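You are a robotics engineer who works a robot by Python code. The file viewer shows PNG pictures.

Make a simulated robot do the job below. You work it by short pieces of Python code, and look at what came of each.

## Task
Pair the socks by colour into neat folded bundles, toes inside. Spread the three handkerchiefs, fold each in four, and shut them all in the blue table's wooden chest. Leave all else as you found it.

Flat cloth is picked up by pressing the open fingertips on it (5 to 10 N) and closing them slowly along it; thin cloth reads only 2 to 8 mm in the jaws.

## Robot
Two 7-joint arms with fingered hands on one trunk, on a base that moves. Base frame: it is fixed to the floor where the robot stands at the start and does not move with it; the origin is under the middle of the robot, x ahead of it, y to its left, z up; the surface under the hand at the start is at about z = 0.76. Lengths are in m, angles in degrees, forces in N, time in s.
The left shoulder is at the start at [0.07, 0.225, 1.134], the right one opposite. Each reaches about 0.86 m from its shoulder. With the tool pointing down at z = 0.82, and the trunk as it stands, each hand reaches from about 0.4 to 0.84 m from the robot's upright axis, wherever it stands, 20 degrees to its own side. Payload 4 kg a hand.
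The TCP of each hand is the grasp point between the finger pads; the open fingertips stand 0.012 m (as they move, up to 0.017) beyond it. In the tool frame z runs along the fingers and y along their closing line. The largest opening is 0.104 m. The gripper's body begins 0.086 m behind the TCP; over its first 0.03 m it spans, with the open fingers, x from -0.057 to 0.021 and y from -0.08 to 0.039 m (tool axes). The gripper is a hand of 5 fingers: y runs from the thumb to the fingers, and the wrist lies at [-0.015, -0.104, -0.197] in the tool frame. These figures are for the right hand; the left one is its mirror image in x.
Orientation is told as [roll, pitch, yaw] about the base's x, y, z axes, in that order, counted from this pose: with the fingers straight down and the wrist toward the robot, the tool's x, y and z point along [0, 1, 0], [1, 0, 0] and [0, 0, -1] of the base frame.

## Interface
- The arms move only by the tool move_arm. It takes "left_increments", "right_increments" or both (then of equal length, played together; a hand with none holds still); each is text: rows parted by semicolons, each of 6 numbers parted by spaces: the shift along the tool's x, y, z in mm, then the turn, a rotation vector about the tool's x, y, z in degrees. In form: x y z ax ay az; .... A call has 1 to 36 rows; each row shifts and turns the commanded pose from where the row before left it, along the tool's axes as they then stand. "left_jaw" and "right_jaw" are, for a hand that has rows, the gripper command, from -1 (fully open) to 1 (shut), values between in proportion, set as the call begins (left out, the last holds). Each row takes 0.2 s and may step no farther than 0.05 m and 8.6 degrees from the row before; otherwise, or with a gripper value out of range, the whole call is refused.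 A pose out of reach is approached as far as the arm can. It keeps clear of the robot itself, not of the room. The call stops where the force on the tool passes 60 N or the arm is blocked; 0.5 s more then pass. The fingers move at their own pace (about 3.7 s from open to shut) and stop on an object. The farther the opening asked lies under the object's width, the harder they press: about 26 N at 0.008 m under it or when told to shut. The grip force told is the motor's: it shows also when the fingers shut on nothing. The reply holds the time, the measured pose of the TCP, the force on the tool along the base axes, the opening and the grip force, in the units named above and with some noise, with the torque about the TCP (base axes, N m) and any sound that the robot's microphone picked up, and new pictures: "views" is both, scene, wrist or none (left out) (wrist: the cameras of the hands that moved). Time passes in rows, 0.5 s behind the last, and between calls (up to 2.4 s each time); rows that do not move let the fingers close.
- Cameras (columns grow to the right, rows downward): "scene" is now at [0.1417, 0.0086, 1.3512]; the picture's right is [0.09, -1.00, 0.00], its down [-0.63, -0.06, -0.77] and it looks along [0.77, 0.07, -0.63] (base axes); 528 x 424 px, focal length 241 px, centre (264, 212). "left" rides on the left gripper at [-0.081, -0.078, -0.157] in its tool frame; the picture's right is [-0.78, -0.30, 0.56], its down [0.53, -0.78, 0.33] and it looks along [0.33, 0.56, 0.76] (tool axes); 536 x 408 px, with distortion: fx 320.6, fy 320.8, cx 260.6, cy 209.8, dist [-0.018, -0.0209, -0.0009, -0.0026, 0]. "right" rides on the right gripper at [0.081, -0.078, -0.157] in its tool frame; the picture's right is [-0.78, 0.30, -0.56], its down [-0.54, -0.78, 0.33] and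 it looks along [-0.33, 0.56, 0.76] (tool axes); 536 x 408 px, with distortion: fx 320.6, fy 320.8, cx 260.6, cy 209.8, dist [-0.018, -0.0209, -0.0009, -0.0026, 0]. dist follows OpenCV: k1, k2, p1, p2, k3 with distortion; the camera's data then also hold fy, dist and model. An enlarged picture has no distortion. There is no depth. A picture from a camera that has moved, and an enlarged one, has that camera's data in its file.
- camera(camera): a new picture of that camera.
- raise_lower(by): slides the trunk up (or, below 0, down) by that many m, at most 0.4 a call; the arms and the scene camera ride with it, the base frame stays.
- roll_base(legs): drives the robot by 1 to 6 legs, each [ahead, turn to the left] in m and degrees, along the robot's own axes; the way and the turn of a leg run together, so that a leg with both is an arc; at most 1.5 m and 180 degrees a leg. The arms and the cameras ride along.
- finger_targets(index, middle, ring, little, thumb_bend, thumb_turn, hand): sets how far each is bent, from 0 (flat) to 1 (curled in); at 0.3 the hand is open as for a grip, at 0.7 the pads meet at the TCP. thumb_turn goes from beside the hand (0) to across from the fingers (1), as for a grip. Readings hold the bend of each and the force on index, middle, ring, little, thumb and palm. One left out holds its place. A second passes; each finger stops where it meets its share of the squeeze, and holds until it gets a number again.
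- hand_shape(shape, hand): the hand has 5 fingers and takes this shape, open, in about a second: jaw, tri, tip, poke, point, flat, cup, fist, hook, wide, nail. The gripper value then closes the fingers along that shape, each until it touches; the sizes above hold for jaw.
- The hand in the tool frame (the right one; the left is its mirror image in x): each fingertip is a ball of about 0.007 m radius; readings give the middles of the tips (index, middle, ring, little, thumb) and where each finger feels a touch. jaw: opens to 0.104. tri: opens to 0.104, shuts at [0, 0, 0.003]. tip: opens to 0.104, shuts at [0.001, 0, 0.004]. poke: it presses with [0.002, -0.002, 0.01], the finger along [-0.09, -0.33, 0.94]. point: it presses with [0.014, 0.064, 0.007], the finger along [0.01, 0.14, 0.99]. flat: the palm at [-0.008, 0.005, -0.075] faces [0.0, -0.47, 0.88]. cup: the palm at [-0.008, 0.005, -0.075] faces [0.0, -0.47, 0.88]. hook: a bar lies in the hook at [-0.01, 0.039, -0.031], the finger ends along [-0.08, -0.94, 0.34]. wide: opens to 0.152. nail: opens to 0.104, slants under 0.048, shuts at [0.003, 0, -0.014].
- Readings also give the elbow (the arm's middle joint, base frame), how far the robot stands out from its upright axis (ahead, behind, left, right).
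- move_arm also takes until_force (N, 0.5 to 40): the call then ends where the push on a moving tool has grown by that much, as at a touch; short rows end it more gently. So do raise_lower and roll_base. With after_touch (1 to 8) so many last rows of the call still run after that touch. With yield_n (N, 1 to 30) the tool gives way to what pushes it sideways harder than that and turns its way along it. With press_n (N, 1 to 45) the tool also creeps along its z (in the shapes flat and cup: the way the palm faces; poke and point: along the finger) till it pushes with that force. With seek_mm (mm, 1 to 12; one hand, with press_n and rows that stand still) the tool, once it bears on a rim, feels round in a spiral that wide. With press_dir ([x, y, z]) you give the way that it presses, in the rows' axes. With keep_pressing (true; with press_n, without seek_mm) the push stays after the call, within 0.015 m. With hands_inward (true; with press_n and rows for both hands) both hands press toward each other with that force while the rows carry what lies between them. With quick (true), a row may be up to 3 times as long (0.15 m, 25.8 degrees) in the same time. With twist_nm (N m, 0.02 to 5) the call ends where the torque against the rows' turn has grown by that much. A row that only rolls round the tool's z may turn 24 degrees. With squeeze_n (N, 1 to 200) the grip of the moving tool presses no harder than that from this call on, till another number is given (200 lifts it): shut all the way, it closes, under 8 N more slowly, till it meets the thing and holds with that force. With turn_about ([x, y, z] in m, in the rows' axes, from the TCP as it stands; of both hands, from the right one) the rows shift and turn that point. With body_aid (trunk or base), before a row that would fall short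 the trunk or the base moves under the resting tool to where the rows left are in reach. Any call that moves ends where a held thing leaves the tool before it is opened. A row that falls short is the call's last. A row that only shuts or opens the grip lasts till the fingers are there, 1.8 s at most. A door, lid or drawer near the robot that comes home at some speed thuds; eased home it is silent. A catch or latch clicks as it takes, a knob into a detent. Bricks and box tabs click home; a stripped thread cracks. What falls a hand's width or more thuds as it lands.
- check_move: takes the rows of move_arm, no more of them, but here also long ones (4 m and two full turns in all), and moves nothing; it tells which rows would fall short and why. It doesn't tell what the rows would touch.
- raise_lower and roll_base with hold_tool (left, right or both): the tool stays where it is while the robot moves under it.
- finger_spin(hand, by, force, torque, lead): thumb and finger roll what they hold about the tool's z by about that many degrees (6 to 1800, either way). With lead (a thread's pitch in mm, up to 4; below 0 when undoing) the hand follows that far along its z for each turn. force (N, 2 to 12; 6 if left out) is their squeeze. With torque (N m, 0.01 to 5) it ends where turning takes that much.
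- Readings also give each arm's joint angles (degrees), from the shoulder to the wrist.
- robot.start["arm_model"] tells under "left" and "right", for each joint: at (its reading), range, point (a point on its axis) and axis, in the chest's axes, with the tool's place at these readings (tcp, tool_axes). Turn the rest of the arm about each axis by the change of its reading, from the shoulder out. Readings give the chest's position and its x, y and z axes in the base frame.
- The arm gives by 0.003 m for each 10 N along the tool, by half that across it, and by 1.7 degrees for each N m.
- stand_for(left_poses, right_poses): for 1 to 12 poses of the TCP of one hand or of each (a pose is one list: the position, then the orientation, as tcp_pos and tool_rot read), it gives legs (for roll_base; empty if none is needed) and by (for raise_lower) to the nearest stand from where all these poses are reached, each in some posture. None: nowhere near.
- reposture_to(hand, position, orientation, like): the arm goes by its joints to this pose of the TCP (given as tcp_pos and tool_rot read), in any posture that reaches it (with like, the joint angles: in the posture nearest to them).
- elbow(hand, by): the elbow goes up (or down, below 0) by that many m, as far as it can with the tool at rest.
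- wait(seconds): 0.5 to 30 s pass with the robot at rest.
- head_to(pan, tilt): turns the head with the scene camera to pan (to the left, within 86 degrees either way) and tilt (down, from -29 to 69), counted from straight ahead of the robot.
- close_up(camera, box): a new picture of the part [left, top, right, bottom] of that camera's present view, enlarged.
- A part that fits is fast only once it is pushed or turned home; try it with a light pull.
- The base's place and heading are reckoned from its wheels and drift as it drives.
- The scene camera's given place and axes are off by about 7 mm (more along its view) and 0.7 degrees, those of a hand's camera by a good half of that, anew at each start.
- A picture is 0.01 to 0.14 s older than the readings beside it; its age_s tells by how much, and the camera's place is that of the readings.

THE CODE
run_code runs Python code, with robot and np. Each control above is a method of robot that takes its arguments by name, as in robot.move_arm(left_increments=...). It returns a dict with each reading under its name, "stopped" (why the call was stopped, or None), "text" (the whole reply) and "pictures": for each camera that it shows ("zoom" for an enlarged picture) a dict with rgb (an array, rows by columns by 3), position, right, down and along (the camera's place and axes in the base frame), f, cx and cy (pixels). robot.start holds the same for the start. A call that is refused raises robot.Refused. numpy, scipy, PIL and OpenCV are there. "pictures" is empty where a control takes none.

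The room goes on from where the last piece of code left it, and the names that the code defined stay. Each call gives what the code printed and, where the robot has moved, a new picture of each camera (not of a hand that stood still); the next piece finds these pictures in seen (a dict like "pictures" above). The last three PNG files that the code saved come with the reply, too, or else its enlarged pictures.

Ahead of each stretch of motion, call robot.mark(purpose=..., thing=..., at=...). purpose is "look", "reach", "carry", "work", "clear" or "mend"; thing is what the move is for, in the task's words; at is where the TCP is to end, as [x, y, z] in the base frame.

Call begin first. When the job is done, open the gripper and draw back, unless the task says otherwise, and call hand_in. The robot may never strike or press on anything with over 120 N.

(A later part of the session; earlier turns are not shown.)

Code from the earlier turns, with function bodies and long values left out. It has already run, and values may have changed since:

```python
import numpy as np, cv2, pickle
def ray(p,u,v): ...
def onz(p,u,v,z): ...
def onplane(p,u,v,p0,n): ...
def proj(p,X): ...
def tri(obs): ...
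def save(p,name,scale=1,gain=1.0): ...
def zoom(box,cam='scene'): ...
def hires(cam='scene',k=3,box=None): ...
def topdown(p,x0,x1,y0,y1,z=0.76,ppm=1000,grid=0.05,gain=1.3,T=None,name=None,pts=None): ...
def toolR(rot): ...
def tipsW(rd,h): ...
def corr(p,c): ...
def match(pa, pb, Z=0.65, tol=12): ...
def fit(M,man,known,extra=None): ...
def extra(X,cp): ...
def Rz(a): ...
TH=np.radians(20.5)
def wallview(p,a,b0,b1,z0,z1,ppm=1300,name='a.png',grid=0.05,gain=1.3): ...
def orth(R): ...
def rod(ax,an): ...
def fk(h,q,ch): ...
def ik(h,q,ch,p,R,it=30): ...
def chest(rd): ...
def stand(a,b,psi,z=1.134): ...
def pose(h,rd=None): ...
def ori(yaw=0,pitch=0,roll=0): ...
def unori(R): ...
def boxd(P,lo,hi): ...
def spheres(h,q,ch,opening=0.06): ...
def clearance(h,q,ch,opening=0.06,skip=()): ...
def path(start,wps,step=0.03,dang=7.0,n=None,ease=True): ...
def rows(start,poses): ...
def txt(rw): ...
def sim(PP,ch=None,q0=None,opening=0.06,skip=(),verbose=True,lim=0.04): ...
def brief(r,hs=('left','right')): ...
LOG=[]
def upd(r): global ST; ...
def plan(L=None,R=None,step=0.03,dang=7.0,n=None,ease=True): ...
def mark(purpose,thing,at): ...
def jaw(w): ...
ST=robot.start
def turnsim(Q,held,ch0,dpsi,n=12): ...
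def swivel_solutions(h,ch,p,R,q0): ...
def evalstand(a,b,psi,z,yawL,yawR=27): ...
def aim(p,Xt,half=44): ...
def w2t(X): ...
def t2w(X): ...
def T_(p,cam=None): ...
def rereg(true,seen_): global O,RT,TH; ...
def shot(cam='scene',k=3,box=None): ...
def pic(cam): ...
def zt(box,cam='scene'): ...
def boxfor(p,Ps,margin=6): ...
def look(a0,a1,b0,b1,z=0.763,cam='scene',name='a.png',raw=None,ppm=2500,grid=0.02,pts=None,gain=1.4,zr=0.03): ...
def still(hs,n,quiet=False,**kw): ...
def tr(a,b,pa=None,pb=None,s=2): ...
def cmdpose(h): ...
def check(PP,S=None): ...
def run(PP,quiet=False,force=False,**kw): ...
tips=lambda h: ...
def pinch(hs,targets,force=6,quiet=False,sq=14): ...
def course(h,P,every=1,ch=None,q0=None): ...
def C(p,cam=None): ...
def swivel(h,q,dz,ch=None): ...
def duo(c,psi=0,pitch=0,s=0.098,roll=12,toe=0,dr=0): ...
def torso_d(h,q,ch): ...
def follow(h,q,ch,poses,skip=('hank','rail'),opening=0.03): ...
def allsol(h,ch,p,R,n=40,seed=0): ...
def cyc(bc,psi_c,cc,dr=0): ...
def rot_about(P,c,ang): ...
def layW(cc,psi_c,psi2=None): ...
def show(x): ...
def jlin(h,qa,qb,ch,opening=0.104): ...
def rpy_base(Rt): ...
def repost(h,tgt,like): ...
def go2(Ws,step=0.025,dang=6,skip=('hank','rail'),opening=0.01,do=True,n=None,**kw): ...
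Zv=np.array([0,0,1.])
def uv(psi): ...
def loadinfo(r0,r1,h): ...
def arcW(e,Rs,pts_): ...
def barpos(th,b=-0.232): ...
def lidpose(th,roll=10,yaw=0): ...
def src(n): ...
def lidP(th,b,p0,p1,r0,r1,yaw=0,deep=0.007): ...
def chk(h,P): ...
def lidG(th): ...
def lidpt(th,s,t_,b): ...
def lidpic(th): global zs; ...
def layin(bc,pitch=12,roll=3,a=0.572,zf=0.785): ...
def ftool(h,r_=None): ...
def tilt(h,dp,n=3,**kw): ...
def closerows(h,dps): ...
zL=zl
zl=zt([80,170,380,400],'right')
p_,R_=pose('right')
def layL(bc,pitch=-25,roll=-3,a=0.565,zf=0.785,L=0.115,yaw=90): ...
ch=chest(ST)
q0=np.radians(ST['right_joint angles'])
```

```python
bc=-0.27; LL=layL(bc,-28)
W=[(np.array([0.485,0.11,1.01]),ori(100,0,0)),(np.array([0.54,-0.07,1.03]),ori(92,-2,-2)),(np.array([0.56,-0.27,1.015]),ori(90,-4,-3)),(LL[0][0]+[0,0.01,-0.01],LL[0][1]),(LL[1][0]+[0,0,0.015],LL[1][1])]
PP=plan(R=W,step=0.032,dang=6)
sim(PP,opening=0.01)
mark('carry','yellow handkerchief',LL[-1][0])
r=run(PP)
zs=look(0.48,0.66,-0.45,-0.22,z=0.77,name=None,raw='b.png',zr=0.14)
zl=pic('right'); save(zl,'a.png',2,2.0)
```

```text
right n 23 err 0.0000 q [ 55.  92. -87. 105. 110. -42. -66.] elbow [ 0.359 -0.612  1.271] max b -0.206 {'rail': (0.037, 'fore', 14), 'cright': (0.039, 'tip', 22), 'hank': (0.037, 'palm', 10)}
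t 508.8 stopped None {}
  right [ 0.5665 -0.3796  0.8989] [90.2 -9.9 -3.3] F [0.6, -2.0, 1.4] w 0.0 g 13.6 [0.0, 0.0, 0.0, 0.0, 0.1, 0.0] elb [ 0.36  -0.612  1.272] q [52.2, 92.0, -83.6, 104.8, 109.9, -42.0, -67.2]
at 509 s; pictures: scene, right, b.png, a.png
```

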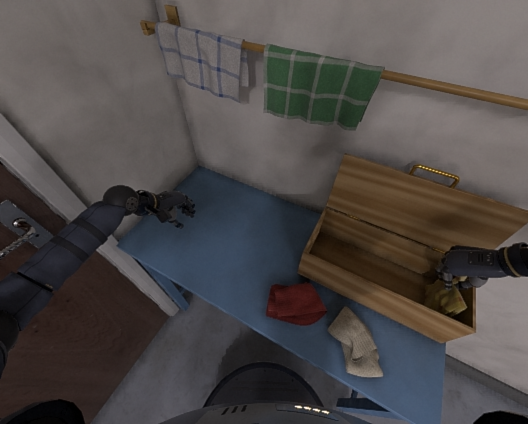

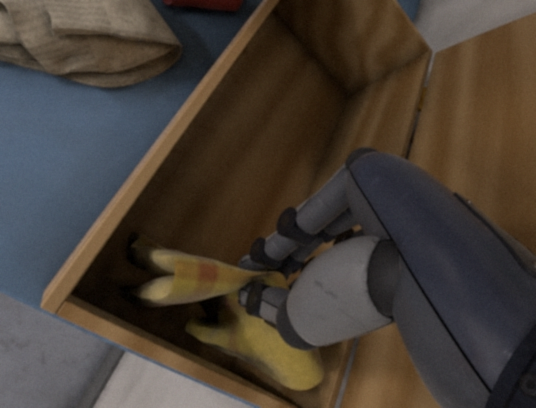

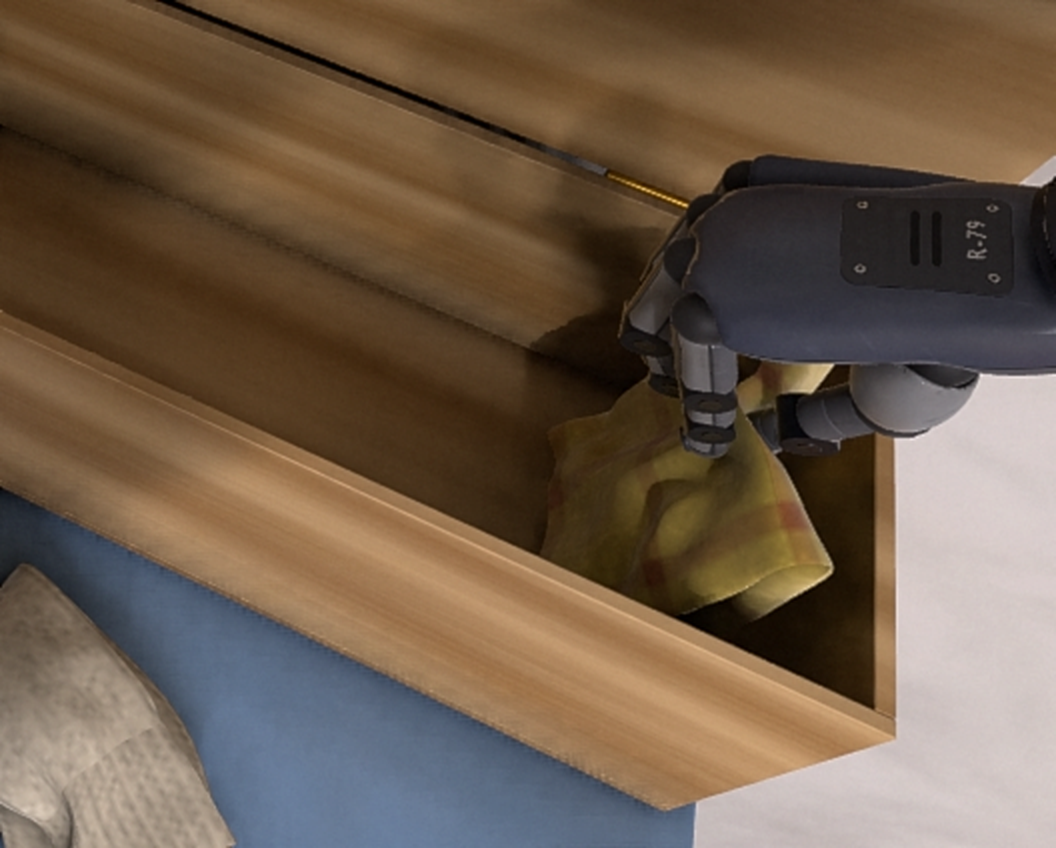

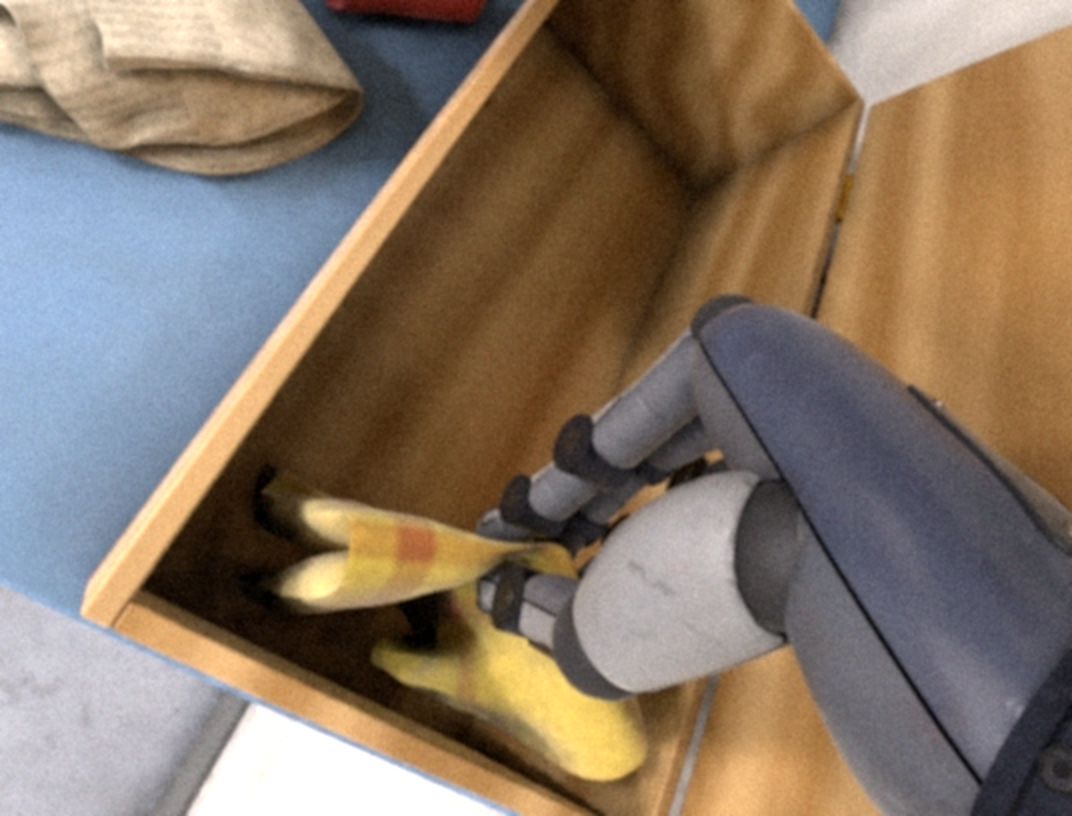

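```python
a_=0.567
W=[(np.array([a_,-0.368,0.880]),ori(90,-13,-3)),(np.array([a_,-0.33,0.845]),ori(90,-19,-2)),(np.array([a_,-0.292,0.812]),ori(90,-25,-1)),(np.array([a_,-0.258,0.789]),ori(90,-30,0))]
PP=plan(R=W,step=0.014,dang=4)
sim(PP,opening=0.01)
r=run(PP)
zs=look(0.48,0.66,-0.45,-0.18,z=0.77,name=None,raw='b.png',zr=0.10)
zl=pic('right'); save(zl,'a.png',2,2.0)
```

```text
right n 13 err 0.0001 q [ 54.  59. -89.  94.  71. -56. -24.] elbow [ 0.462 -0.493  1.163] max b -0.493 {'cback': (0.029, 'fing', 10)}
t 512.4 stopped None {}
  right [ 0.5671 -0.2584  0.7893] [ 89.6 -29.8  -0. ] F [-0.3, -1.5, 1.9] w 0.0 g 14.2 [0.1, 0.0, 0.0, 0.0, 0.0, 0.1] elb [ 0.465 -0.492  1.169] q [55.9, 58.7, -91.7, 93.7, 71.6, -54.5, -23.4]
at 513 s; pictures: scene, right, b.png, a.png
```

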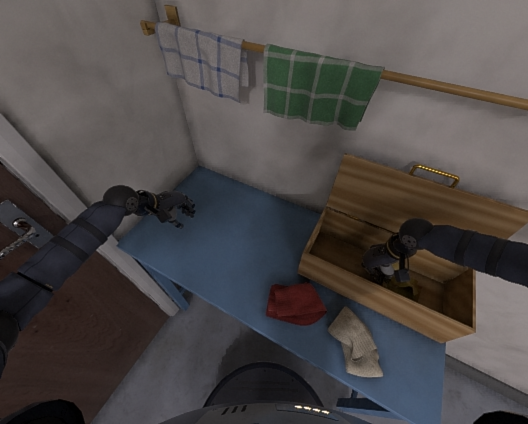

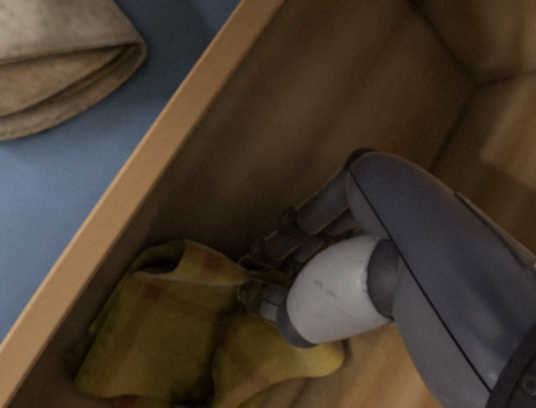

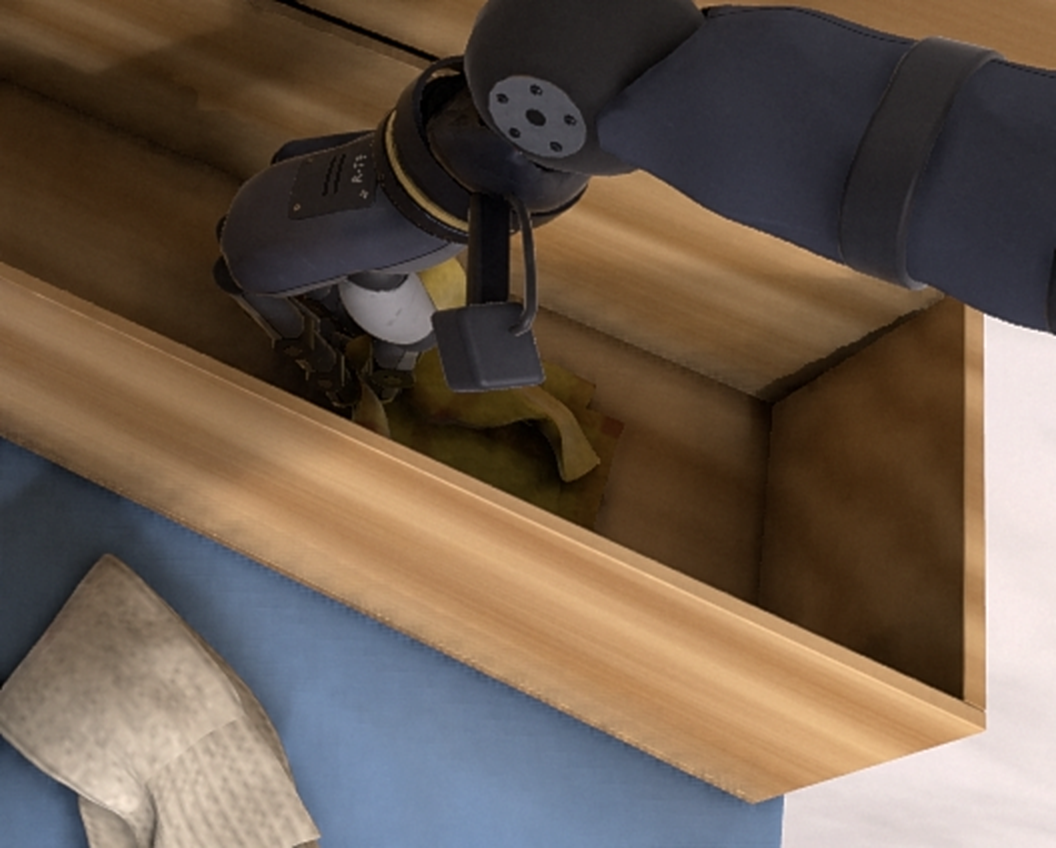

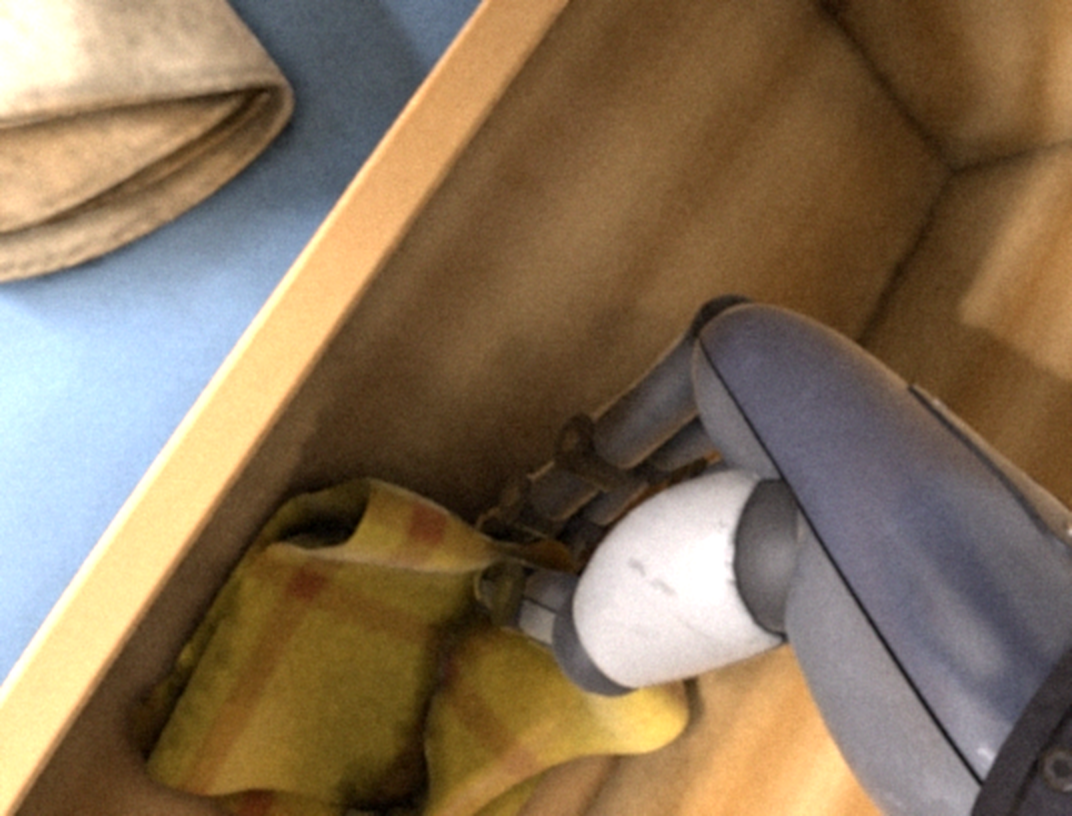

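```python
p_,R_=cmdpose('right')
mark('clear','yellow handkerchief',[a_,-0.2,0.90])
P=[(p_+np.array(d),R_) for d in([0,0,0.001],[0,0.002,0.002],[0,0.006,0.003],[0,0.014,0.003],[0,0.024,0.003],[0,0.034,0.005],[0,0.043,0.012])]
P+=path(P[-1],[(np.array([a_-0.003,-0.205,0.84]),ori(88,-22,0)),(np.array([a_-0.01,-0.2,0.92]),ori(80,-8,0))],0.028,6)
sim({'right':P},opening=0.022)
r=run({'right':P},right_jaw=jaw(0.022))
zs=look(0.48,0.66,-0.45,-0.18,z=0.775,name='c.png',raw='b.png',zr=0.06,ppm=3000,gain=2)
zl=pic('right'); save(zl,'a.png',2,2.0)
```

```text
right n 13 err 0.0002 q [ 60.  72. -82. 113.  80. -46. -14.] elbow [ 0.436 -0.549  1.218] max b -0.466 {'cback': (0.029, 'palm', 6), 'lid1': (0.038, 'palm', 7)}
t 515.6 stopped None {}
  right [ 0.5574 -0.1998  0.9212] [80.5 -8.2  0. ] F [-0.7, -1.3, 0.2] w 0.022 g 0.1 [0.1, 0.0, 0.0, 0.0, 0.0, 0.0] elb [ 0.436 -0.548  1.218] q [59.8, 72.2, -81.6, 112.8, 80.8, -46.8, -15.0]
at 516 s; pictures: scene, right, c.png, b.png, a.png
```

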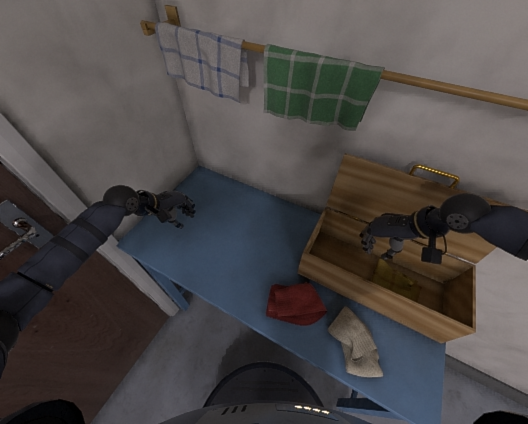

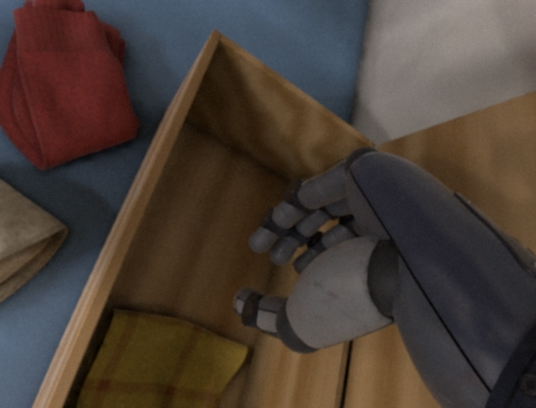

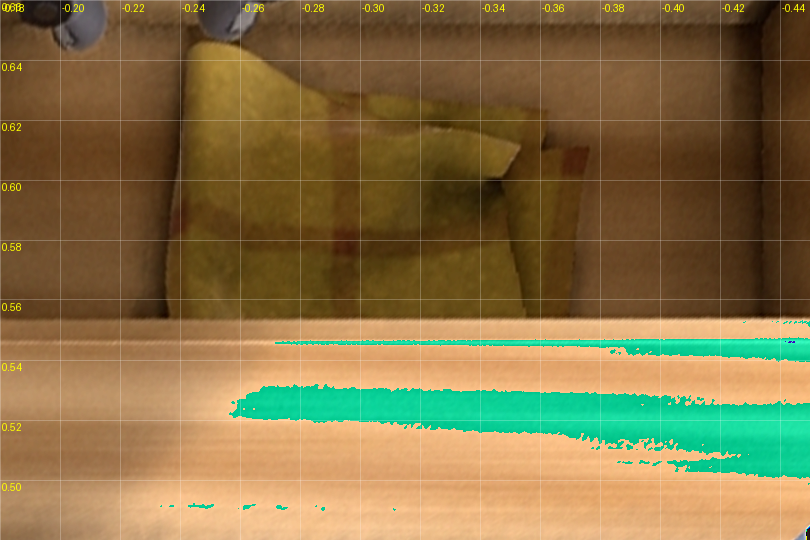

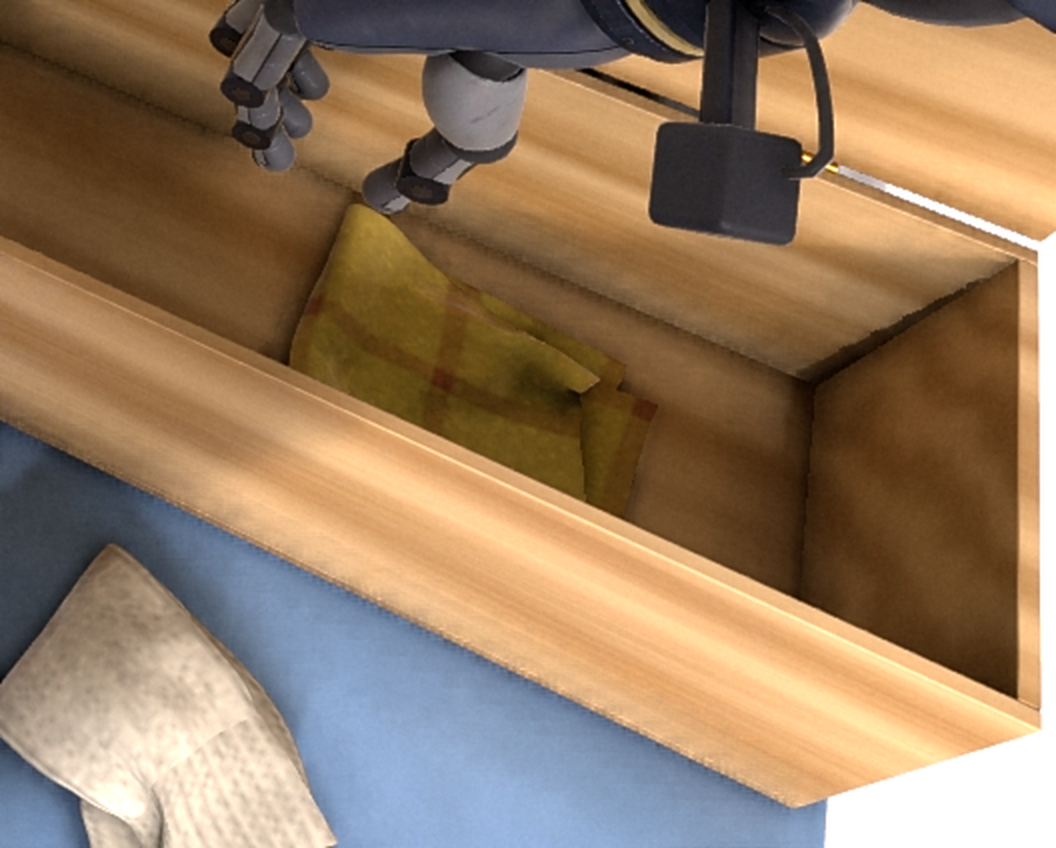

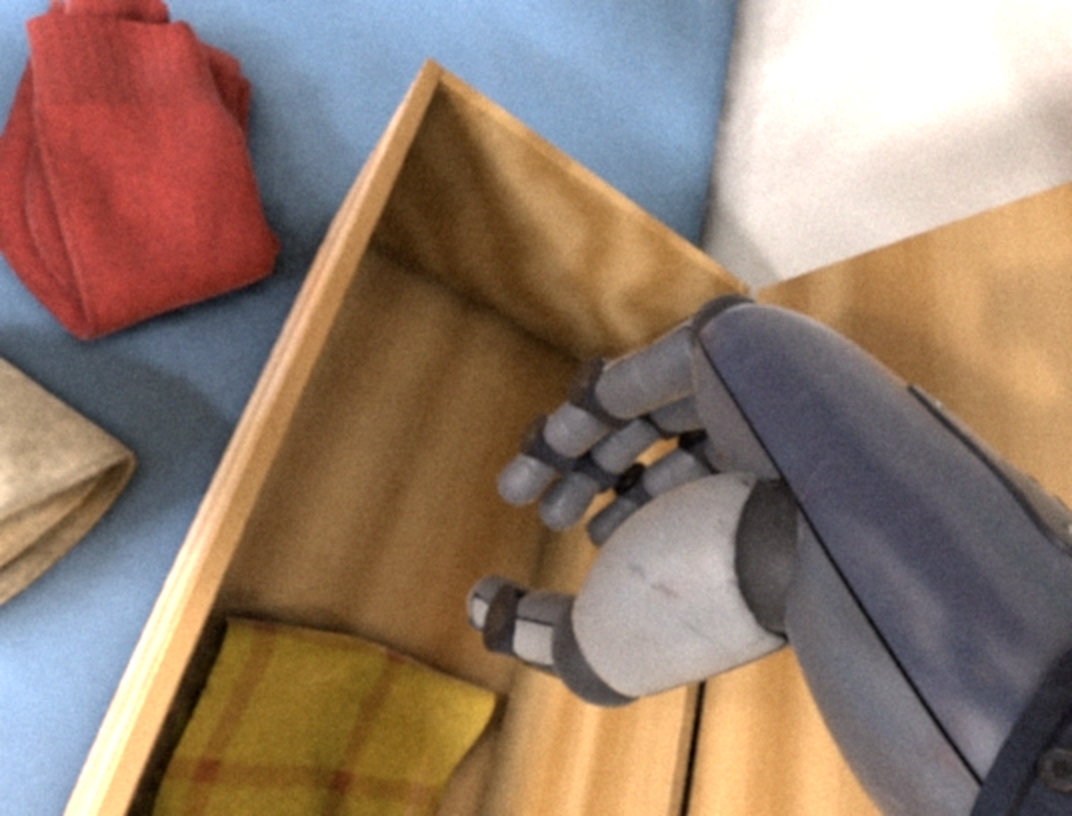

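```python
for i in range(120,172):
    r_=LOG[i]
    s='%d %.0f hd %.0f cz %.3f'%(i,r_['clock'],r_['robot x, y, heading'][2]-np.degrees(TH),r_['chest position'][2])
    for h in('left','right'):
        p_,R_=pose(h,r_); s+=' | %s %s w%.3f q%s'%(p_.round(3).tolist(),np.round(unori(R_)).astype(int).tolist(),r_[h+'_width'],np.round(r_[h+'_joint angles']).astype(int).tolist())
    print(s)
p=pic('scene')
zs=zt([250,30,400,150]); save(zs,'a.png',2,1.6)
```

```text
, -124]
126 354 hd -0 cz 1.276 | [0.529, -0.062, 1.16] [179, 58, 168] w0.039 q[25, 34, -62, 99, -131, -78, 133] | [0.541, -0.343, 1.184] [95, -1, -133] w0.040 q[46, 68, -80, 117, -119, -53, 59]
127 357 hd -0 cz 1.276 | [0.529, -0.062, 1.16] [179, 58, 168] w0.039 q[25, 34, -62, 99, -131, -78, 133] | [0.478, -0.367, 1.155] [180, 58, -168] w0.040 q[37, 57, -85, 107, -120, -98, 134]
128 359 hd -0 cz 1.277 | [0.643, -0.114, 1.179] [-180, 57, 167] w0.039 q[40, 19, -62, 74, -130, -76, 142] | [0.642, -0.309, 1.184] [179, 57, -167] w0.040 q[51, 36, -80, 79, -113, -88, 145]
129 362 hd -0 cz 1.277 | [0.643, -0.113, 1.179] [-180, 57, 167] w0.000 q[40, 19, -62, 74, -130, -76, 142] | [0.642, -0.309, 1.184] [180, 57, -167] w0.000 q[51, 36, -80, 79, -113, -88, 145]
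130 364 hd -0 cz 1.275 | [0.535, -0.111, 1.172] [180, 61, 167] w0.000 q[27, 29, -64, 101, -128, -71, 127] | [0.533, -0.31, 1.172] [-180, 61, -167] w0.000 q[43, 48, -84, 104, -114, -89, 131]
131 372 hd -0 cz 1.275 | [0.562, -0.064, 1.143] [-5, 50, -12] w0.000 q[28, 39, -45, 138, -15, -63, 64] | [0.546, -0.271, 1.143] [-4, 50, 12] w0.000 q[52, 48, -73, 141, -22, -81, 86]
132 374 hd 27 cz 1.275 | [0.46, 0.171, 1.143] [23, 50, -12] w0.000 q[29, 40, -46, 138, -16, -63, 65] | [0.542, -0.02, 1.143] [24, 50, 12] w0.000 q[52, 48, -73, 141, -22, -81, 86]
133 376 hd 27 cz 1.275 | [0.46, 0.17, 1.143] [23, 50, -12] w0.000 q[29, 40, -46, 138, -16, -63, 65] | [0.542, -0.02, 1.143] [24, 50, 12] w0.000 q[52, 48, -73, 141, -22, -81, 86]
134 379 hd 27 cz 1.275 | [0.594, 0.369, 1.015] [15, 38, -12] w0.000 q[55, 45, -65, 80, 21, -12, 57] | [0.648, 0.167, 1.016] [15, 38, 12] w0.000 q[55, 13, -74, 85, -18, -69, 91]
135 385 hd 27 cz 1.275 | [0.392, 0.313, 0.786] [15, 33, -12] w0.000 q[-1, 41, -29, 86, -1, 4, 49] | [0.446, 0.112, 0.786] [15, 33, 12] w0.000 q[29, 8, -90, 80, -43, -79, 113]
136 387 hd 27 cz 1.275 | [0.354, 0.303, 0.784] [15, 31, -12] w0.000 q[-8, 43, -25, 92, -1, 2, 48] | [0.408, 0.102, 0.784] [15, 31, 12] w0.000 q[26, 8, -90, 85, -43, -82, 112]
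137 389 hd 27 cz 1.275 | [0.32, 0.297, 0.785] [15, 30, -12] w0.022 q[-15, 44, -20, 96, -1, 2, 48] | [0.376, 0.091, 0.785] [15, 30, 12] w0.022 q[23, 8, -92, 88, -45, -86, 111]
138 391 hd 27 cz 1.275 | [0.367, 0.31, 0.845] [8, 10, -5] w0.040 q[27, 63, -59, 105, 32, -27, 40] | [0.422, 0.102, 0.845] [22, 10, 5] w0.036 q[34, 12, -78, 101, -11, -86, 85]
139 394 hd 27 cz 1.275 | [0.452, 0.316, 0.776] [11, 2, -5] w0.037 q[39, 43, -66, 79, 44, -32, 28] | [0.497, 0.116, 0.777] [14, 2, 5] w0.034 q[36, 7, -72, 77, -2, -74, 86]
140 395 hd 27 cz 1.276 | [0.452, 0.315, 0.773] [11, 2, -5] w0.036 q[39, 42, -66, 78, 44, -32, 28] | [0.497, 0.117, 0.772] [14, 2, 5] w0.037 q[36, 6, -72, 76, -2, -73, 86]
141 397 hd 27 cz 1.275 | [0.453, 0.315, 0.774] [11, 2, -5] w0.000 q[38, 42, -66, 78, 43, -32, 28] | [0.497, 0.118, 0.772] [14, 2, 5] w0.000 q[36, 6, -72, 76, -2, -73, 86]
142 401 hd 27 cz 1.276 | [0.578, 0.328, 0.904] [5, 10, -8] w0.000 q[55, 34, -63, 66, 67, -37, 4] | [0.595, 0.123, 0.905] [5, 10, 8] w0.000 q[46, 9, -64, 82, -1, -83, 84]
143 405 hd 27 cz 1.276 | [0.476, 0.204, 0.803] [52, 2, -2] w0.048 q[34, 22, -62, 89, 2, -80, 83] | [0.62, 0.103, 0.85] [50, 8, 16] w0.000 q[52, 25, -74, 71, 52, -31, 30]
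144 406 hd 27 cz 1.276 | [0.479, 0.207, 0.775] [52, 2, -2] w0.048 q[33, 21, -64, 84, 0, -75, 85] | [0.62, 0.103, 0.85] [50, 8, 16] w0.000 q[52, 26, -74, 72, 52, -31, 30]
145 407 hd 27 cz 1.276 | [0.48, 0.207, 0.773] [52, 2, -2] w0.048 q[33, 21, -63, 83, 0, -75, 86] | [0.62, 0.102, 0.85] [50, 8, 16] w0.000 q[52, 26, -74, 71, 52, -31, 30]
146 410 hd 27 cz 1.276 | [0.48, 0.206, 0.773] [52, 2, -2] w0.000 q[33, 21, -63, 83, 0, -75, 86] | [0.619, 0.102, 0.85] [50, 8, 16] w0.000 q[52, 26, -74, 71, 52, -31, 30]
147 412 hd 27 cz 1.275 | [0.479, 0.219, 0.843] [50, 4, -9] w0.000 q[34, 29, -59, 97, 4, -76, 84] | [0.619, 0.108, 0.9] [44, 8, 13] w0.000 q[54, 26, -71, 81, 38, -44, 46]
148 415 hd 27 cz 1.275 | [0.572, 0.319, 0.92] [8, 12, -11] w0.000 q[57, 38, -67, 72, 66, -33, 13] | [0.599, 0.131, 0.92] [8, 12, 11] w0.000 q[48, 12, -67, 85, 1, -79, 86]
149 420 hd 27 cz 1.276 | [0.442, 0.303, 0.785] [8, 32, -11] w0.000 q[20, 45, -56, 78, 52, 9, 7] | [0.469, 0.111, 0.785] [8, 32, 11] w0.000 q[29, 5, -87, 76, -41, -82, 113]
150 422 hd 27 cz 1.276 | [0.385, 0.304, 0.785] [8, 30, -11] w0.000 q[11, 52, -50, 86, 53, 8, 6] | [0.412, 0.113, 0.786] [8, 30, 11] w0.000 q[25, 3, -88, 79, -42, -87, 111]
151 424 hd 27 cz 1.275 | [0.347, 0.299, 0.786] [8, 29, -11] w0.025 q[3, 55, -44, 92, 54, 8, 3] | [0.374, 0.106, 0.786] [8, 29, 11] w0.025 q[23, 1, -90, 81, -43, -92, 111]
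152 426 hd 27 cz 1.275 | [0.402, 0.321, 0.86] [8, 8, -7] w0.037 q[14, 46, -27, 99, 48, -45, 7] | [0.439, 0.109, 0.86] [12, 8, 7] w0.037 q[32, 7, -71, 98, -12, -92, 86]
153 428 hd 27 cz 1.276 | [0.464, 0.319, 0.778] [0, 1, -2] w0.027 q[28, 32, -38, 73, 50, -44, -10] | [0.505, 0.142, 0.778] [25, 2, 2] w0.028 q[38, 4, -70, 72, 1, -66, 73]
154 428 hd 27 cz 1.276 | [0.466, 0.32, 0.774] [0, 1, -2] w0.027 q[28, 32, -38, 72, 51, -44, -11] | [0.509, 0.143, 0.774] [25, 1, 2] w0.028 q[38, 4, -70, 70, 2, -66, 72]
155 429 hd 27 cz 1.276 | [0.466, 0.32, 0.773] [0, 2, -2] w0.027 q[28, 31, -38, 71, 51, -43, -11] | [0.508, 0.143, 0.772] [25, 1, 3] w0.028 q[38, 4, -70, 69, 2, -65, 72]
156 431 hd 27 cz 1.276 | [0.467, 0.32, 0.773] [0, 2, -2] w0.000 q[28, 31, -38, 71, 51, -43, -11] | [0.507, 0.144, 0.771] [25, 1, 3] w0.000 q[38, 4, -70, 69, 1, -65, 72]
157 433 hd 27 cz 1.276 | [0.459, 0.318, 0.803] [2, 2, -3] w0.000 q[27, 34, -36, 79, 48, -47, -5] | [0.499, 0.142, 0.801] [23, 2, 3] w0.000 q[38, 4, -69, 76, 0, -72, 74]
158 436 hd 27 cz 1.276 | [0.463, 0.318, 0.799] [-4, 2, -9] w0.000 q[30, 33, -36, 71, 65, -48, -21] | [0.508, 0.155, 0.778] [24, -1, 0] w0.024 q[40, 0, -68, 65, 3, -68, 70]
159 437 hd 27 cz 1.276 | [0.463, 0.318, 0.799] [-4, 2, -9] w0.000 q[30, 33, -36, 71, 65, -48, -21] | [0.507, 0.155, 0.774] [24, -1, 0] w0.024 q[39, 0, -68, 64, 3, -68, 70]
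160 438 hd 27 cz 1.276 | [0.462, 0.318, 0.799] [-4, 2, -9] w0.000 q[30, 33, -36, 71, 65, -48, -21] | [0.507, 0.156, 0.771] [24, -1, 0] w0.025 q[39, -1, -68, 63, 2, -67, 70]
161 440 hd 27 cz 1.276 | [0.462, 0.318, 0.799] [-4, 2, -9] w0.000 q[30, 33, -36, 71, 65, -48, -21] | [0.507, 0.157, 0.772] [24, -1, 0] w0.000 q[39, -1, -68, 63, 2, -67, 70]
162 442 hd 27 cz 1.276 | [0.443, 0.313, 0.822] [2, 2, -9] w0.000 q[26, 38, -34, 82, 58, -49, -7] | [0.482, 0.151, 0.822] [24, 2, 8] w0.000 q[36, 6, -66, 82, 0, -72, 73]
163 444 hd 27 cz 1.275 | [0.383, 0.299, 0.852] [4, -5, -9] w0.000 q[21, 46, -33, 98, 54, -59, 7] | [0.426, 0.133, 0.853] [23, -5, 9] w0.000 q[34, 6, -65, 94, 5, -84, 74]
164 446 hd 27 cz 1.275 | [0.308, 0.279, 0.827] [5, -8, -9] w0.000 q[8, 53, -30, 108, 52, -55, 13] | [0.352, 0.112, 0.829] [23, -8, 9] w0.000 q[27, 6, -70, 99, 1, -88, 79]
165 450 hd 27 cz 1.275 | [0.443, 0.317, 0.796] [5, 18, -9] w0.000 q[16, 40, -34, 82, 65, -24, -16] | [0.481, 0.152, 0.795] [22, 18, 9] w0.000 q[32, 6, -75, 80, -23, -65, 91]
166 452 hd 27 cz 1.275 | [0.46, 0.322, 0.778] [1, 1, -3] w0.000 q[28, 34, -40, 74, 52, -43, -8] | [0.502, 0.157, 0.778] [26, 0, 3] w0.000 q[40, 2, -71, 68, 4, -66, 72]
167 454 hd 27 cz 1.275 | [0.46, 0.322, 0.777] [1, 1, -3] w0.030 q[28, 34, -40, 74, 51, -43, -8] | [0.502, 0.157, 0.778] [26, 0, 3] w0.031 q[40, 2, -71, 68, 4, -66, 72]
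168 456 hd 27 cz 1.275 | [0.43, 0.342, 0.86] [0, 3, -5] w0.030 q[27, 44, -35, 88, 59, -51, -6] | [0.462, 0.107, 0.88] [22, 8, 5] w0.031 q[36, 12, -71, 101, -4, -87, 78]
169 460 hd 27 cz 1.276 | [0.43, 0.342, 0.86] [0, 3, -5] w0.030 q[27, 44, -35, 88, 59, -51, -6] | [0.426, -0.231, 0.917] [0, 58, 4] w0.029 q[-13, 46, -69, 121, -90, -100, 108]
170 461 hd 27 cz 1.276 | [0.43, 0.342, 0.86] [0, 3, -5] w0.030 q[27, 44, -35, 88, 59, -51, -6] | [0.458, -0.223, 0.892] [0, 58, 4] w0.029 q[-10, 45, -66, 115, -86, -96, 112]
171 462 hd 27 cz 1.276 | [0.43, 0.342, 0.86] [0, 3, -5] w0.030 q[27, 44, -35, 88, 59, -51, -6] | [0.459, -0.223, 0.893] [0, 58, 4] w0.000 q[-10, 45, -66, 116, -85, -96, 112]
at 516 s; pictures: a.png
```

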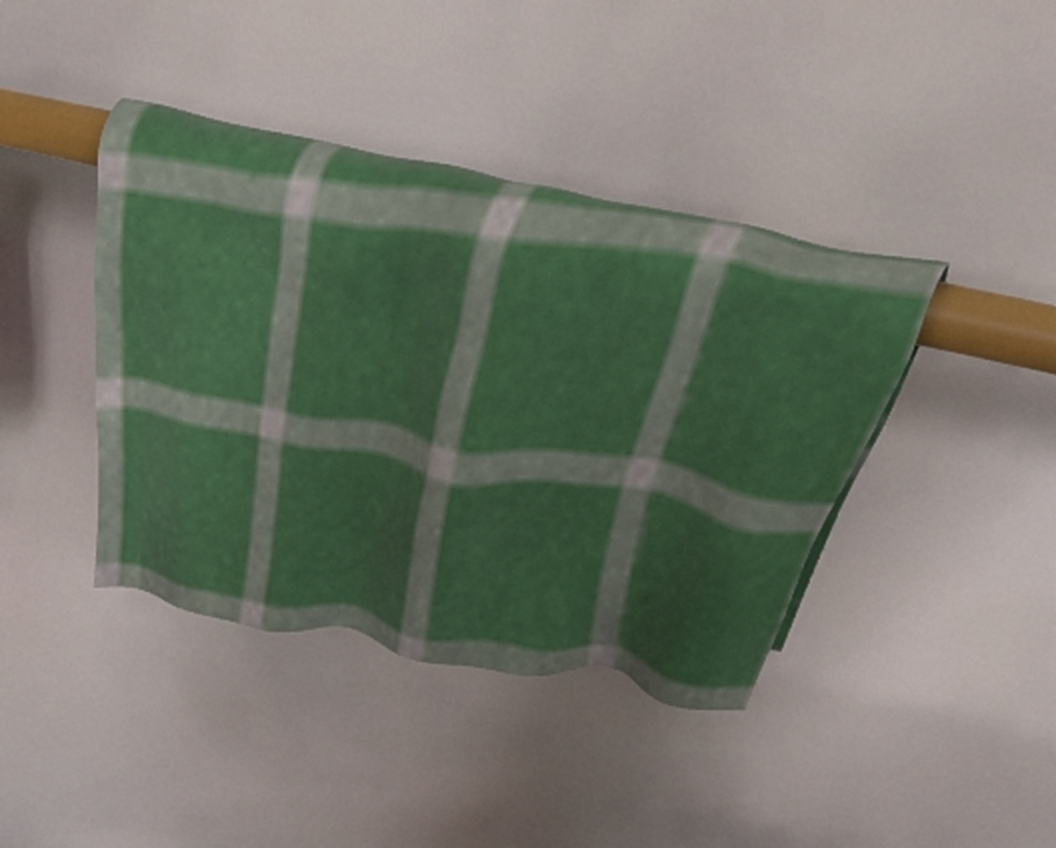

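```python
for nm,px in[('L',(96,586)),('R',(746,708)),('backR',(781,650))]:
    print(nm,[onplane(zs,px[0]/2,px[1]/2,np.array([a,0,0.]),np.array([1.,0,0])).round(3).tolist() for a in(0.63,0.64,0.66)])
def railpose(h,corner,dr=10,pitch=123,inside=0.016,up=0.013,beyond=0.004,roll=13):
    s=1 if h=='left' else -1
    return (np.array(corner,float)+[beyond,-s*inside,up],ori(0,pitch,-s*roll+dr))
def railpre(G,d=0.10,rise=22):
    return (G[0]-d*np.array([np.cos(np.radians(rise)),0,np.sin(np.radians(rise))]),G[1])
CG={'left':(0.64,0.18,1.158),'right':(0.64,-0.041,1.178)}
def cycle(CN,cz,dr,mids,verbose=True,lay_c=(0.485,0.2),psi=15):
    ch=chest(ST); ch=(np.array([ch[0][0],ch[0][1],cz]),ch[1]); out={}
    G={h:railpose(h,CN[h],dr) for h in CN}
    for h in CN:
        q=np.radians(ST[h+'_joint angles']); st=pose(h); st=(st[0]+[0,0,cz-chest(ST)[0][2]],st[1])
        segs=[('app',mids[h]+[railpre(G[h]),G[h]]),('pull',[(G[h][0]+[-0.11,0,-0.008],ori(0,119,unori(G[h][1])[2] if False else (-13 if h=='left' else 13)+dr))])]
        c_=np.array([*lay_c,0]); u_=uv(psi)
        bm=(CN['left'][1]+CN['right'][1])/2
        segs+=[('down',[duo([0.545,bm+0.03,1.15],6,85,0.104,12,0,dr*0.6)[h],duo([0.57,(bm+lay_c[1])/2+0.04,1.10],12,55,0.104)[h],duo(c_+0.135*u_+1.015*Zv,psi,38,0.104)[h]]),('lay',[duo(c_-0.13*u_+0.785*Zv,psi,32,0.104)[h]])]
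        for nm,W in segs:
            P=path(st,W,0.03,6.5); x=follow(h,q,ch,P,skip=('hank',) if nm!='app' else ('hank',),opening=0.02); q=x['Q'][-1]; st=P[-1]
            dq=np.degrees(np.abs(np.diff(np.array(x['Q']),axis=0)).max()) if len(P)>1 else 0
            print(' ',h,nm,len(P),show(x),'maxstep %.0f'%dq)
mids={'right':[(np.array([0.52,-0.17,1.0]),ori(35,15,10)),(np.array([0.52,-0.10,1.08]),ori(5,70,20))],'left':[(np.array([0.47,0.27,0.98]),ori(10,35,5)),(np.array([0.51,0.2,1.08]),ori(8,80,5))]}
for cz in(1.275,1.225):
    for dr in(5,12):
        print(cz,dr); cycle(CG,cz,dr,mids)
```

```text
L [[0.63, 0.174, 1.164], [0.64, 0.179, 1.158], [0.66, 0.19, 1.145]]
R [[0.63, -0.044, 1.187], [0.64, -0.043, 1.181], [0.66, -0.041, 1.168]]
backR [[0.63, -0.047, 1.206], [0.64, -0.047, 1.201], [0.66, -0.045, 1.19]]
1.275 5
  left app 25 ({'err': 0.0002, 'margin': 11, 'jm': (2, 24), 'cl': (0.075, 'wall', 'tip', 24), 'torso': 0.036}, array([ 47., -12.,  -3.,  28., -17.,  86.,  20.])) maxstep 12
  left pull 5 ({'err': 0.0002, 'margin': 12, 'jm': (2, 0), 'cl': (0.077, 'rail', 'tip', 0), 'torso': 0.068}, array([ 18.,  -6.,  -6.,  76., -19.,  65.,  30.])) maxstep 14
  left down 15 ({'err': 0.0001, 'margin': 18, 'jm': (2, 0), 'cl': (0.071, 'handle', 'upper', 12), 'torso': 0.067}, array([ 51.,  45., -62.,  86.,  14., -17.,  61.])) maxstep 10
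  left lay 13 ({'err': 0.0, 'margin': 43, 'jm': (4, 8), 'cl': (0.071, 'handle', 'upper', 1), 'torso': 0.151}, array([-17.,  38., -19.,  98., -23.,   2.,  64.])) maxstep 6
  right app 30 ({'err': 0.0137, 'margin': 1, 'jm': (4, 9), 'cl': (0.039, 'cfront', 'fore', 24), 'torso': 0.123}, array([  49.,   37.,  -78.,   87., -108.,  -87.,  117.])) maxstep 15
  right pull 5 ({'err': 0.0, 'margin': 28, 'jm': (6, 4), 'cl': (0.054, 'rail', 'tip', 0), 'torso': 0.178}, array([  41.,   37.,  -81.,  106., -110.,  -87.,   98.])) maxstep 5
  right down 15 ({'err': 0.0, 'margin': 23, 'jm': (4, 6), 'cl': (0.064, 'wall', 'fing', 14), 'torso': 0.142}, array([ 44.,  15., -61.,  93., -23., -68.,  81.])) maxstep 8
  right lay 13 ({'err': 0.0, 'margin': 35, 'jm': (2, 12), 'cl': (0.051, 'cleft', 'fing', 9), 'torso': 0.038}, array([ 13.,  12., -81.,  91., -56., -78., 106.])) maxstep 3
1.275 12
  left app 24 ({'err': 0.0001, 'margin': 8, 'jm': (2, 23), 'cl': (0.075, 'wall', 'tip', 23), 'torso': 0.026}, array([ 44., -15.,  -0.,  33., -17.,  83.,  15.])) maxstep 12
  left pull 5 ({'err': 0.0001, 'margin': 8, 'jm': (2, 0), 'cl': (0.077, 'rail', 'tip', 0), 'torso': 0.053}, array([ 16., -11.,  -4.,  78., -20.,  63.,  25.])) maxstep 13
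  left down 15 ({'err': 0.0001, 'margin': 13, 'jm': (2, 0), 'cl': (0.071, 'handle', 'upper', 12), 'torso': 0.053}, array([ 50.,  44., -60.,  86.,  16., -17.,  58.])) maxstep 10
  left lay 13 ({'err': 0.0, 'margin': 43, 'jm': (4, 8), 'cl': (0.071, 'handle', 'upper', 1), 'torso': 0.151}, array([-17.,  39., -19.,  98., -20.,   2.,  60.])) maxstep 6
  right app 30 ({'err': 0.0141, 'margin': 1, 'jm': (4, 9), 'cl': (0.04, 'cfront', 'fore', 24), 'torso': 0.124}, array([  50.,   40.,  -80.,   89., -109.,  -83.,  122.])) maxstep 15
  right pull 5 ({'err': 0.0, 'margin': 32, 'jm': (6, 4), 'cl': (0.052, 'rail', 'tip', 0), 'torso': 0.186}, array([  42.,   41.,  -82.,  109., -110.,  -83.,  104.])) maxstep 5
  right down 15 ({'err': 0.0, 'margin': 23, 'jm': (4, 6), 'cl': (0.064, 'wall', 'fing', 14), 'torso': 0.144}, array([ 45.,  15., -62.,  93., -23., -68.,  81.])) maxstep 8
  right lay 13 ({'err': 0.0, 'margin': 35, 'jm': (2, 12), 'cl': (0.051, 'cleft', 'fing', 9), 'torso': 0.039}, array([ 14.,  12., -82.,  91., -55., -79., 107.])) maxstep 3
1.225 5
  left app 25 ({'err': 0.0001, 'margin': 10, 'jm': (2, 24), 'cl': (0.075, 'wall', 'tip', 24), 'torso': 0.04}, array([ 44., -13.,  -1.,  44., -21.,  75.,  24.])) maxstep 13
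  left pull 5 ({'err': 0.0, 'margin': 10, 'jm': (2, 0), 'cl': (0.077, 'rail', 'tip', 0), 'torso': 0.064}, array([ 19.,  -8.,  -4.,  84., -24.,  58.,  35.])) maxstep 12
  left down 15 ({'err': 0.0001, 'margin': 16, 'jm': (2, 0), 'cl': (0.048, 'handle', 'upper', 11), 'torso': 0.065}, array([ 59.,  48., -66.,  90.,  21., -21.,  60.])) maxstep 10
  left lay 13 ({'err': 0.0, 'margin': 35, 'jm': (4, 9), 'cl': (0.048, 'handle', 'upper', 1), 'torso': 0.169}, array([-17.,  47., -21., 108., -30.,  -6.,  78.])) maxstep 7
  right app 30 ({'err': 0.0475, 'margin': 1, 'jm': (4, 7), 'cl': (0.039, 'cfront', 'fore', 24), 'torso': 0.123}, array([  51.,   39.,  -76.,   94., -105.,  -82.,  113.])) maxstep 16
  right pull 5 ({'err': 0.0, 'margin': 30, 'jm': (4, 4), 'cl': (0.054, 'rail', 'tip', 0), 'torso': 0.184}, array([  44.,   39.,  -78.,  114., -105.,  -82.,   94.])) maxstep 5
  right down 15 ({'err': 0.0, 'margin': 18, 'jm': (4, 6), 'cl': (0.064, 'wall', 'fing', 14), 'torso': 0.144}, array([ 47.,  14., -57.,  97., -19., -72.,  74.])) maxstep 8
  right lay 13 ({'err': 0.0, 'margin': 33, 'jm': (6, 12), 'cl': (0.051, 'cleft', 'fing', 9), 'torso': 0.04}, array([ 14.,  13., -80., 101., -53., -82.,  98.])) maxstep 3
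1.225 12
  left app 25 ({'err': 0.0001, 'margin': 6, 'jm': (2, 24), 'cl': (0.075, 'wall', 'tip', 24), 'torso': 0.025}, array([ 41., -17.,   2.,  47., -21.,  72.,  19.])) maxstep 13
  left pull 5 ({'err': 0.0, 'margin': 6, 'jm': (2, 0), 'cl': (0.077, 'rail', 'tip', 0), 'torso': 0.049}, array([ 17., -13.,  -2.,  86., -25.,  55.,  30.])) maxstep 11
  left down 15 ({'err': 0.0001, 'margin': 11, 'jm': (2, 0), 'cl': (0.049, 'handle', 'upper', 12), 'torso': 0.049}, array([ 57.,  47., -63.,  90.,  23., -22.,  56.])) maxstep 10
  left lay 13 ({'err': 0.0, 'margin': 35, 'jm': (4, 9), 'cl': (0.048, 'handle', 'upper', 1), 'torso': 0.168}, array([-17.,  46., -20., 108., -25.,  -6.,  72.])) maxstep 7
  right app 30 ({'err': 0.048, 'margin': 1, 'jm': (4, 7), 'cl': (0.04, 'cfront', 'fore', 24), 'torso': 0.124}, array([  53.,   43.,  -77.,   95., -106.,  -77.,  120.])) maxstep 16
  right pull 5 ({'err': 0.0, 'margin': 28, 'jm': (4, 4), 'cl': (0.052, 'rail', 'tip', 0), 'torso': 0.191}, array([  45.,   44.,  -79.,  116., -105.,  -78.,  100.])) maxstep 5
  right down 15 ({'err': 0.0, 'margin': 17, 'jm': (4, 6), 'cl': (0.064, 'wall', 'fing', 14), 'torso': 0.146}, array([ 48.,  15., -59.,  97., -18., -72.,  75.])) maxstep 8
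  right lay 13 ({'err': 0.0, 'margin': 32, 'jm': (6, 12), 'cl': (0.051, 'cleft', 'fing', 9), 'torso': 0.041}, array([ 16.,  14., -81., 101., -52., -83.,  99.])) maxstep 3
at 516 s; pictures: none, as the robot has not moved
```

```python
CG={'left':(0.64,0.179,1.158),'right':(0.64,-0.043,1.181)}
G={h:railpose(h,CG[h],5) for h in CG}
for mr in([(np.array([0.555,-0.13,0.965]),ori(55,8,3)),(np.array([0.545,-0.04,1.03]),ori(18,50,12))],[(np.array([0.56,-0.10,0.96]),ori(45,15,3)),(np.array([0.56,-0.03,1.03]),ori(10,65,12))]):
    ml=[(np.array([0.47,0.27,0.97]),ori(8,35,0)),(np.array([0.515,0.2,1.07]),ori(5,82,-4))]
    PP=plan(L=ml+[railpre(G['left'])],R=mr+[railpre(G['right'])],step=0.03,dang=6.5)
    print(len(PP['left']))
    for h in PP: print(h,show(follow(h,np.radians(ST[h+'_joint angles']),chest(ST),PP[h],skip=(),opening=0.04)))
    sim(PP,opening=0.04); print(check(PP))
```

```text
26
left ({'err': 0.0, 'margin': 24, 'jm': (2, 25), 'cl': (0.061, 'hank', 'tip', 25), 'torso': 0.093}, array([ 27.,   1., -21.,  60.,   0.,  77.,  16.]))
right ({'err': 0.0001, 'margin': 10, 'jm': (4, 10), 'cl': (0.043, 'cfront', 'fore', 25), 'torso': 0.145}, array([  37.,   36.,  -77.,   97., -117.,  -88.,  106.]))
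left n 26 err 0.0000 q [ 27.   1. -21.  60.   0.  77.  16.] elbow [0.144 0.152 0.988] max b 0.332 {}
right n 26 err 0.0001 q [  37.   36.  -77.   97. -117.  -88.  106.] elbow [ 0.435 -0.4    1.054] max b -0.400 {}
between arms (np.float64(0.048), 'cam', 'cam', 24)
True
26
left ({'err': 0.0, 'margin': 24, 'jm': (2, 25), 'cl': (0.061, 'hank', 'tip', 25), 'torso': 0.093}, array([ 27.,   1., -21.,  60.,   0.,  77.,  16.]))
right ({'err': 0.0002, 'margin': 14, 'jm': (4, 10), 'cl': (0.042, 'lid2', 'fing', 3), 'torso': 0.156}, array([  36.,   35.,  -76.,   97., -117.,  -88.,  106.]))
left n 26 err 0.0000 q [ 27.   1. -21.  60.   0.  77.  16.] elbow [0.144 0.152 0.988] max b 0.332 {}
right n 26 err 0.0002 q [  36.   35.  -76.   97. -117.  -88.  106.] elbow [ 0.433 -0.401  1.052] max b -0.399 {}
between arms (np.float64(0.042), 'cam', 'cam', 22)
True
at 516 s; pictures: scene
```

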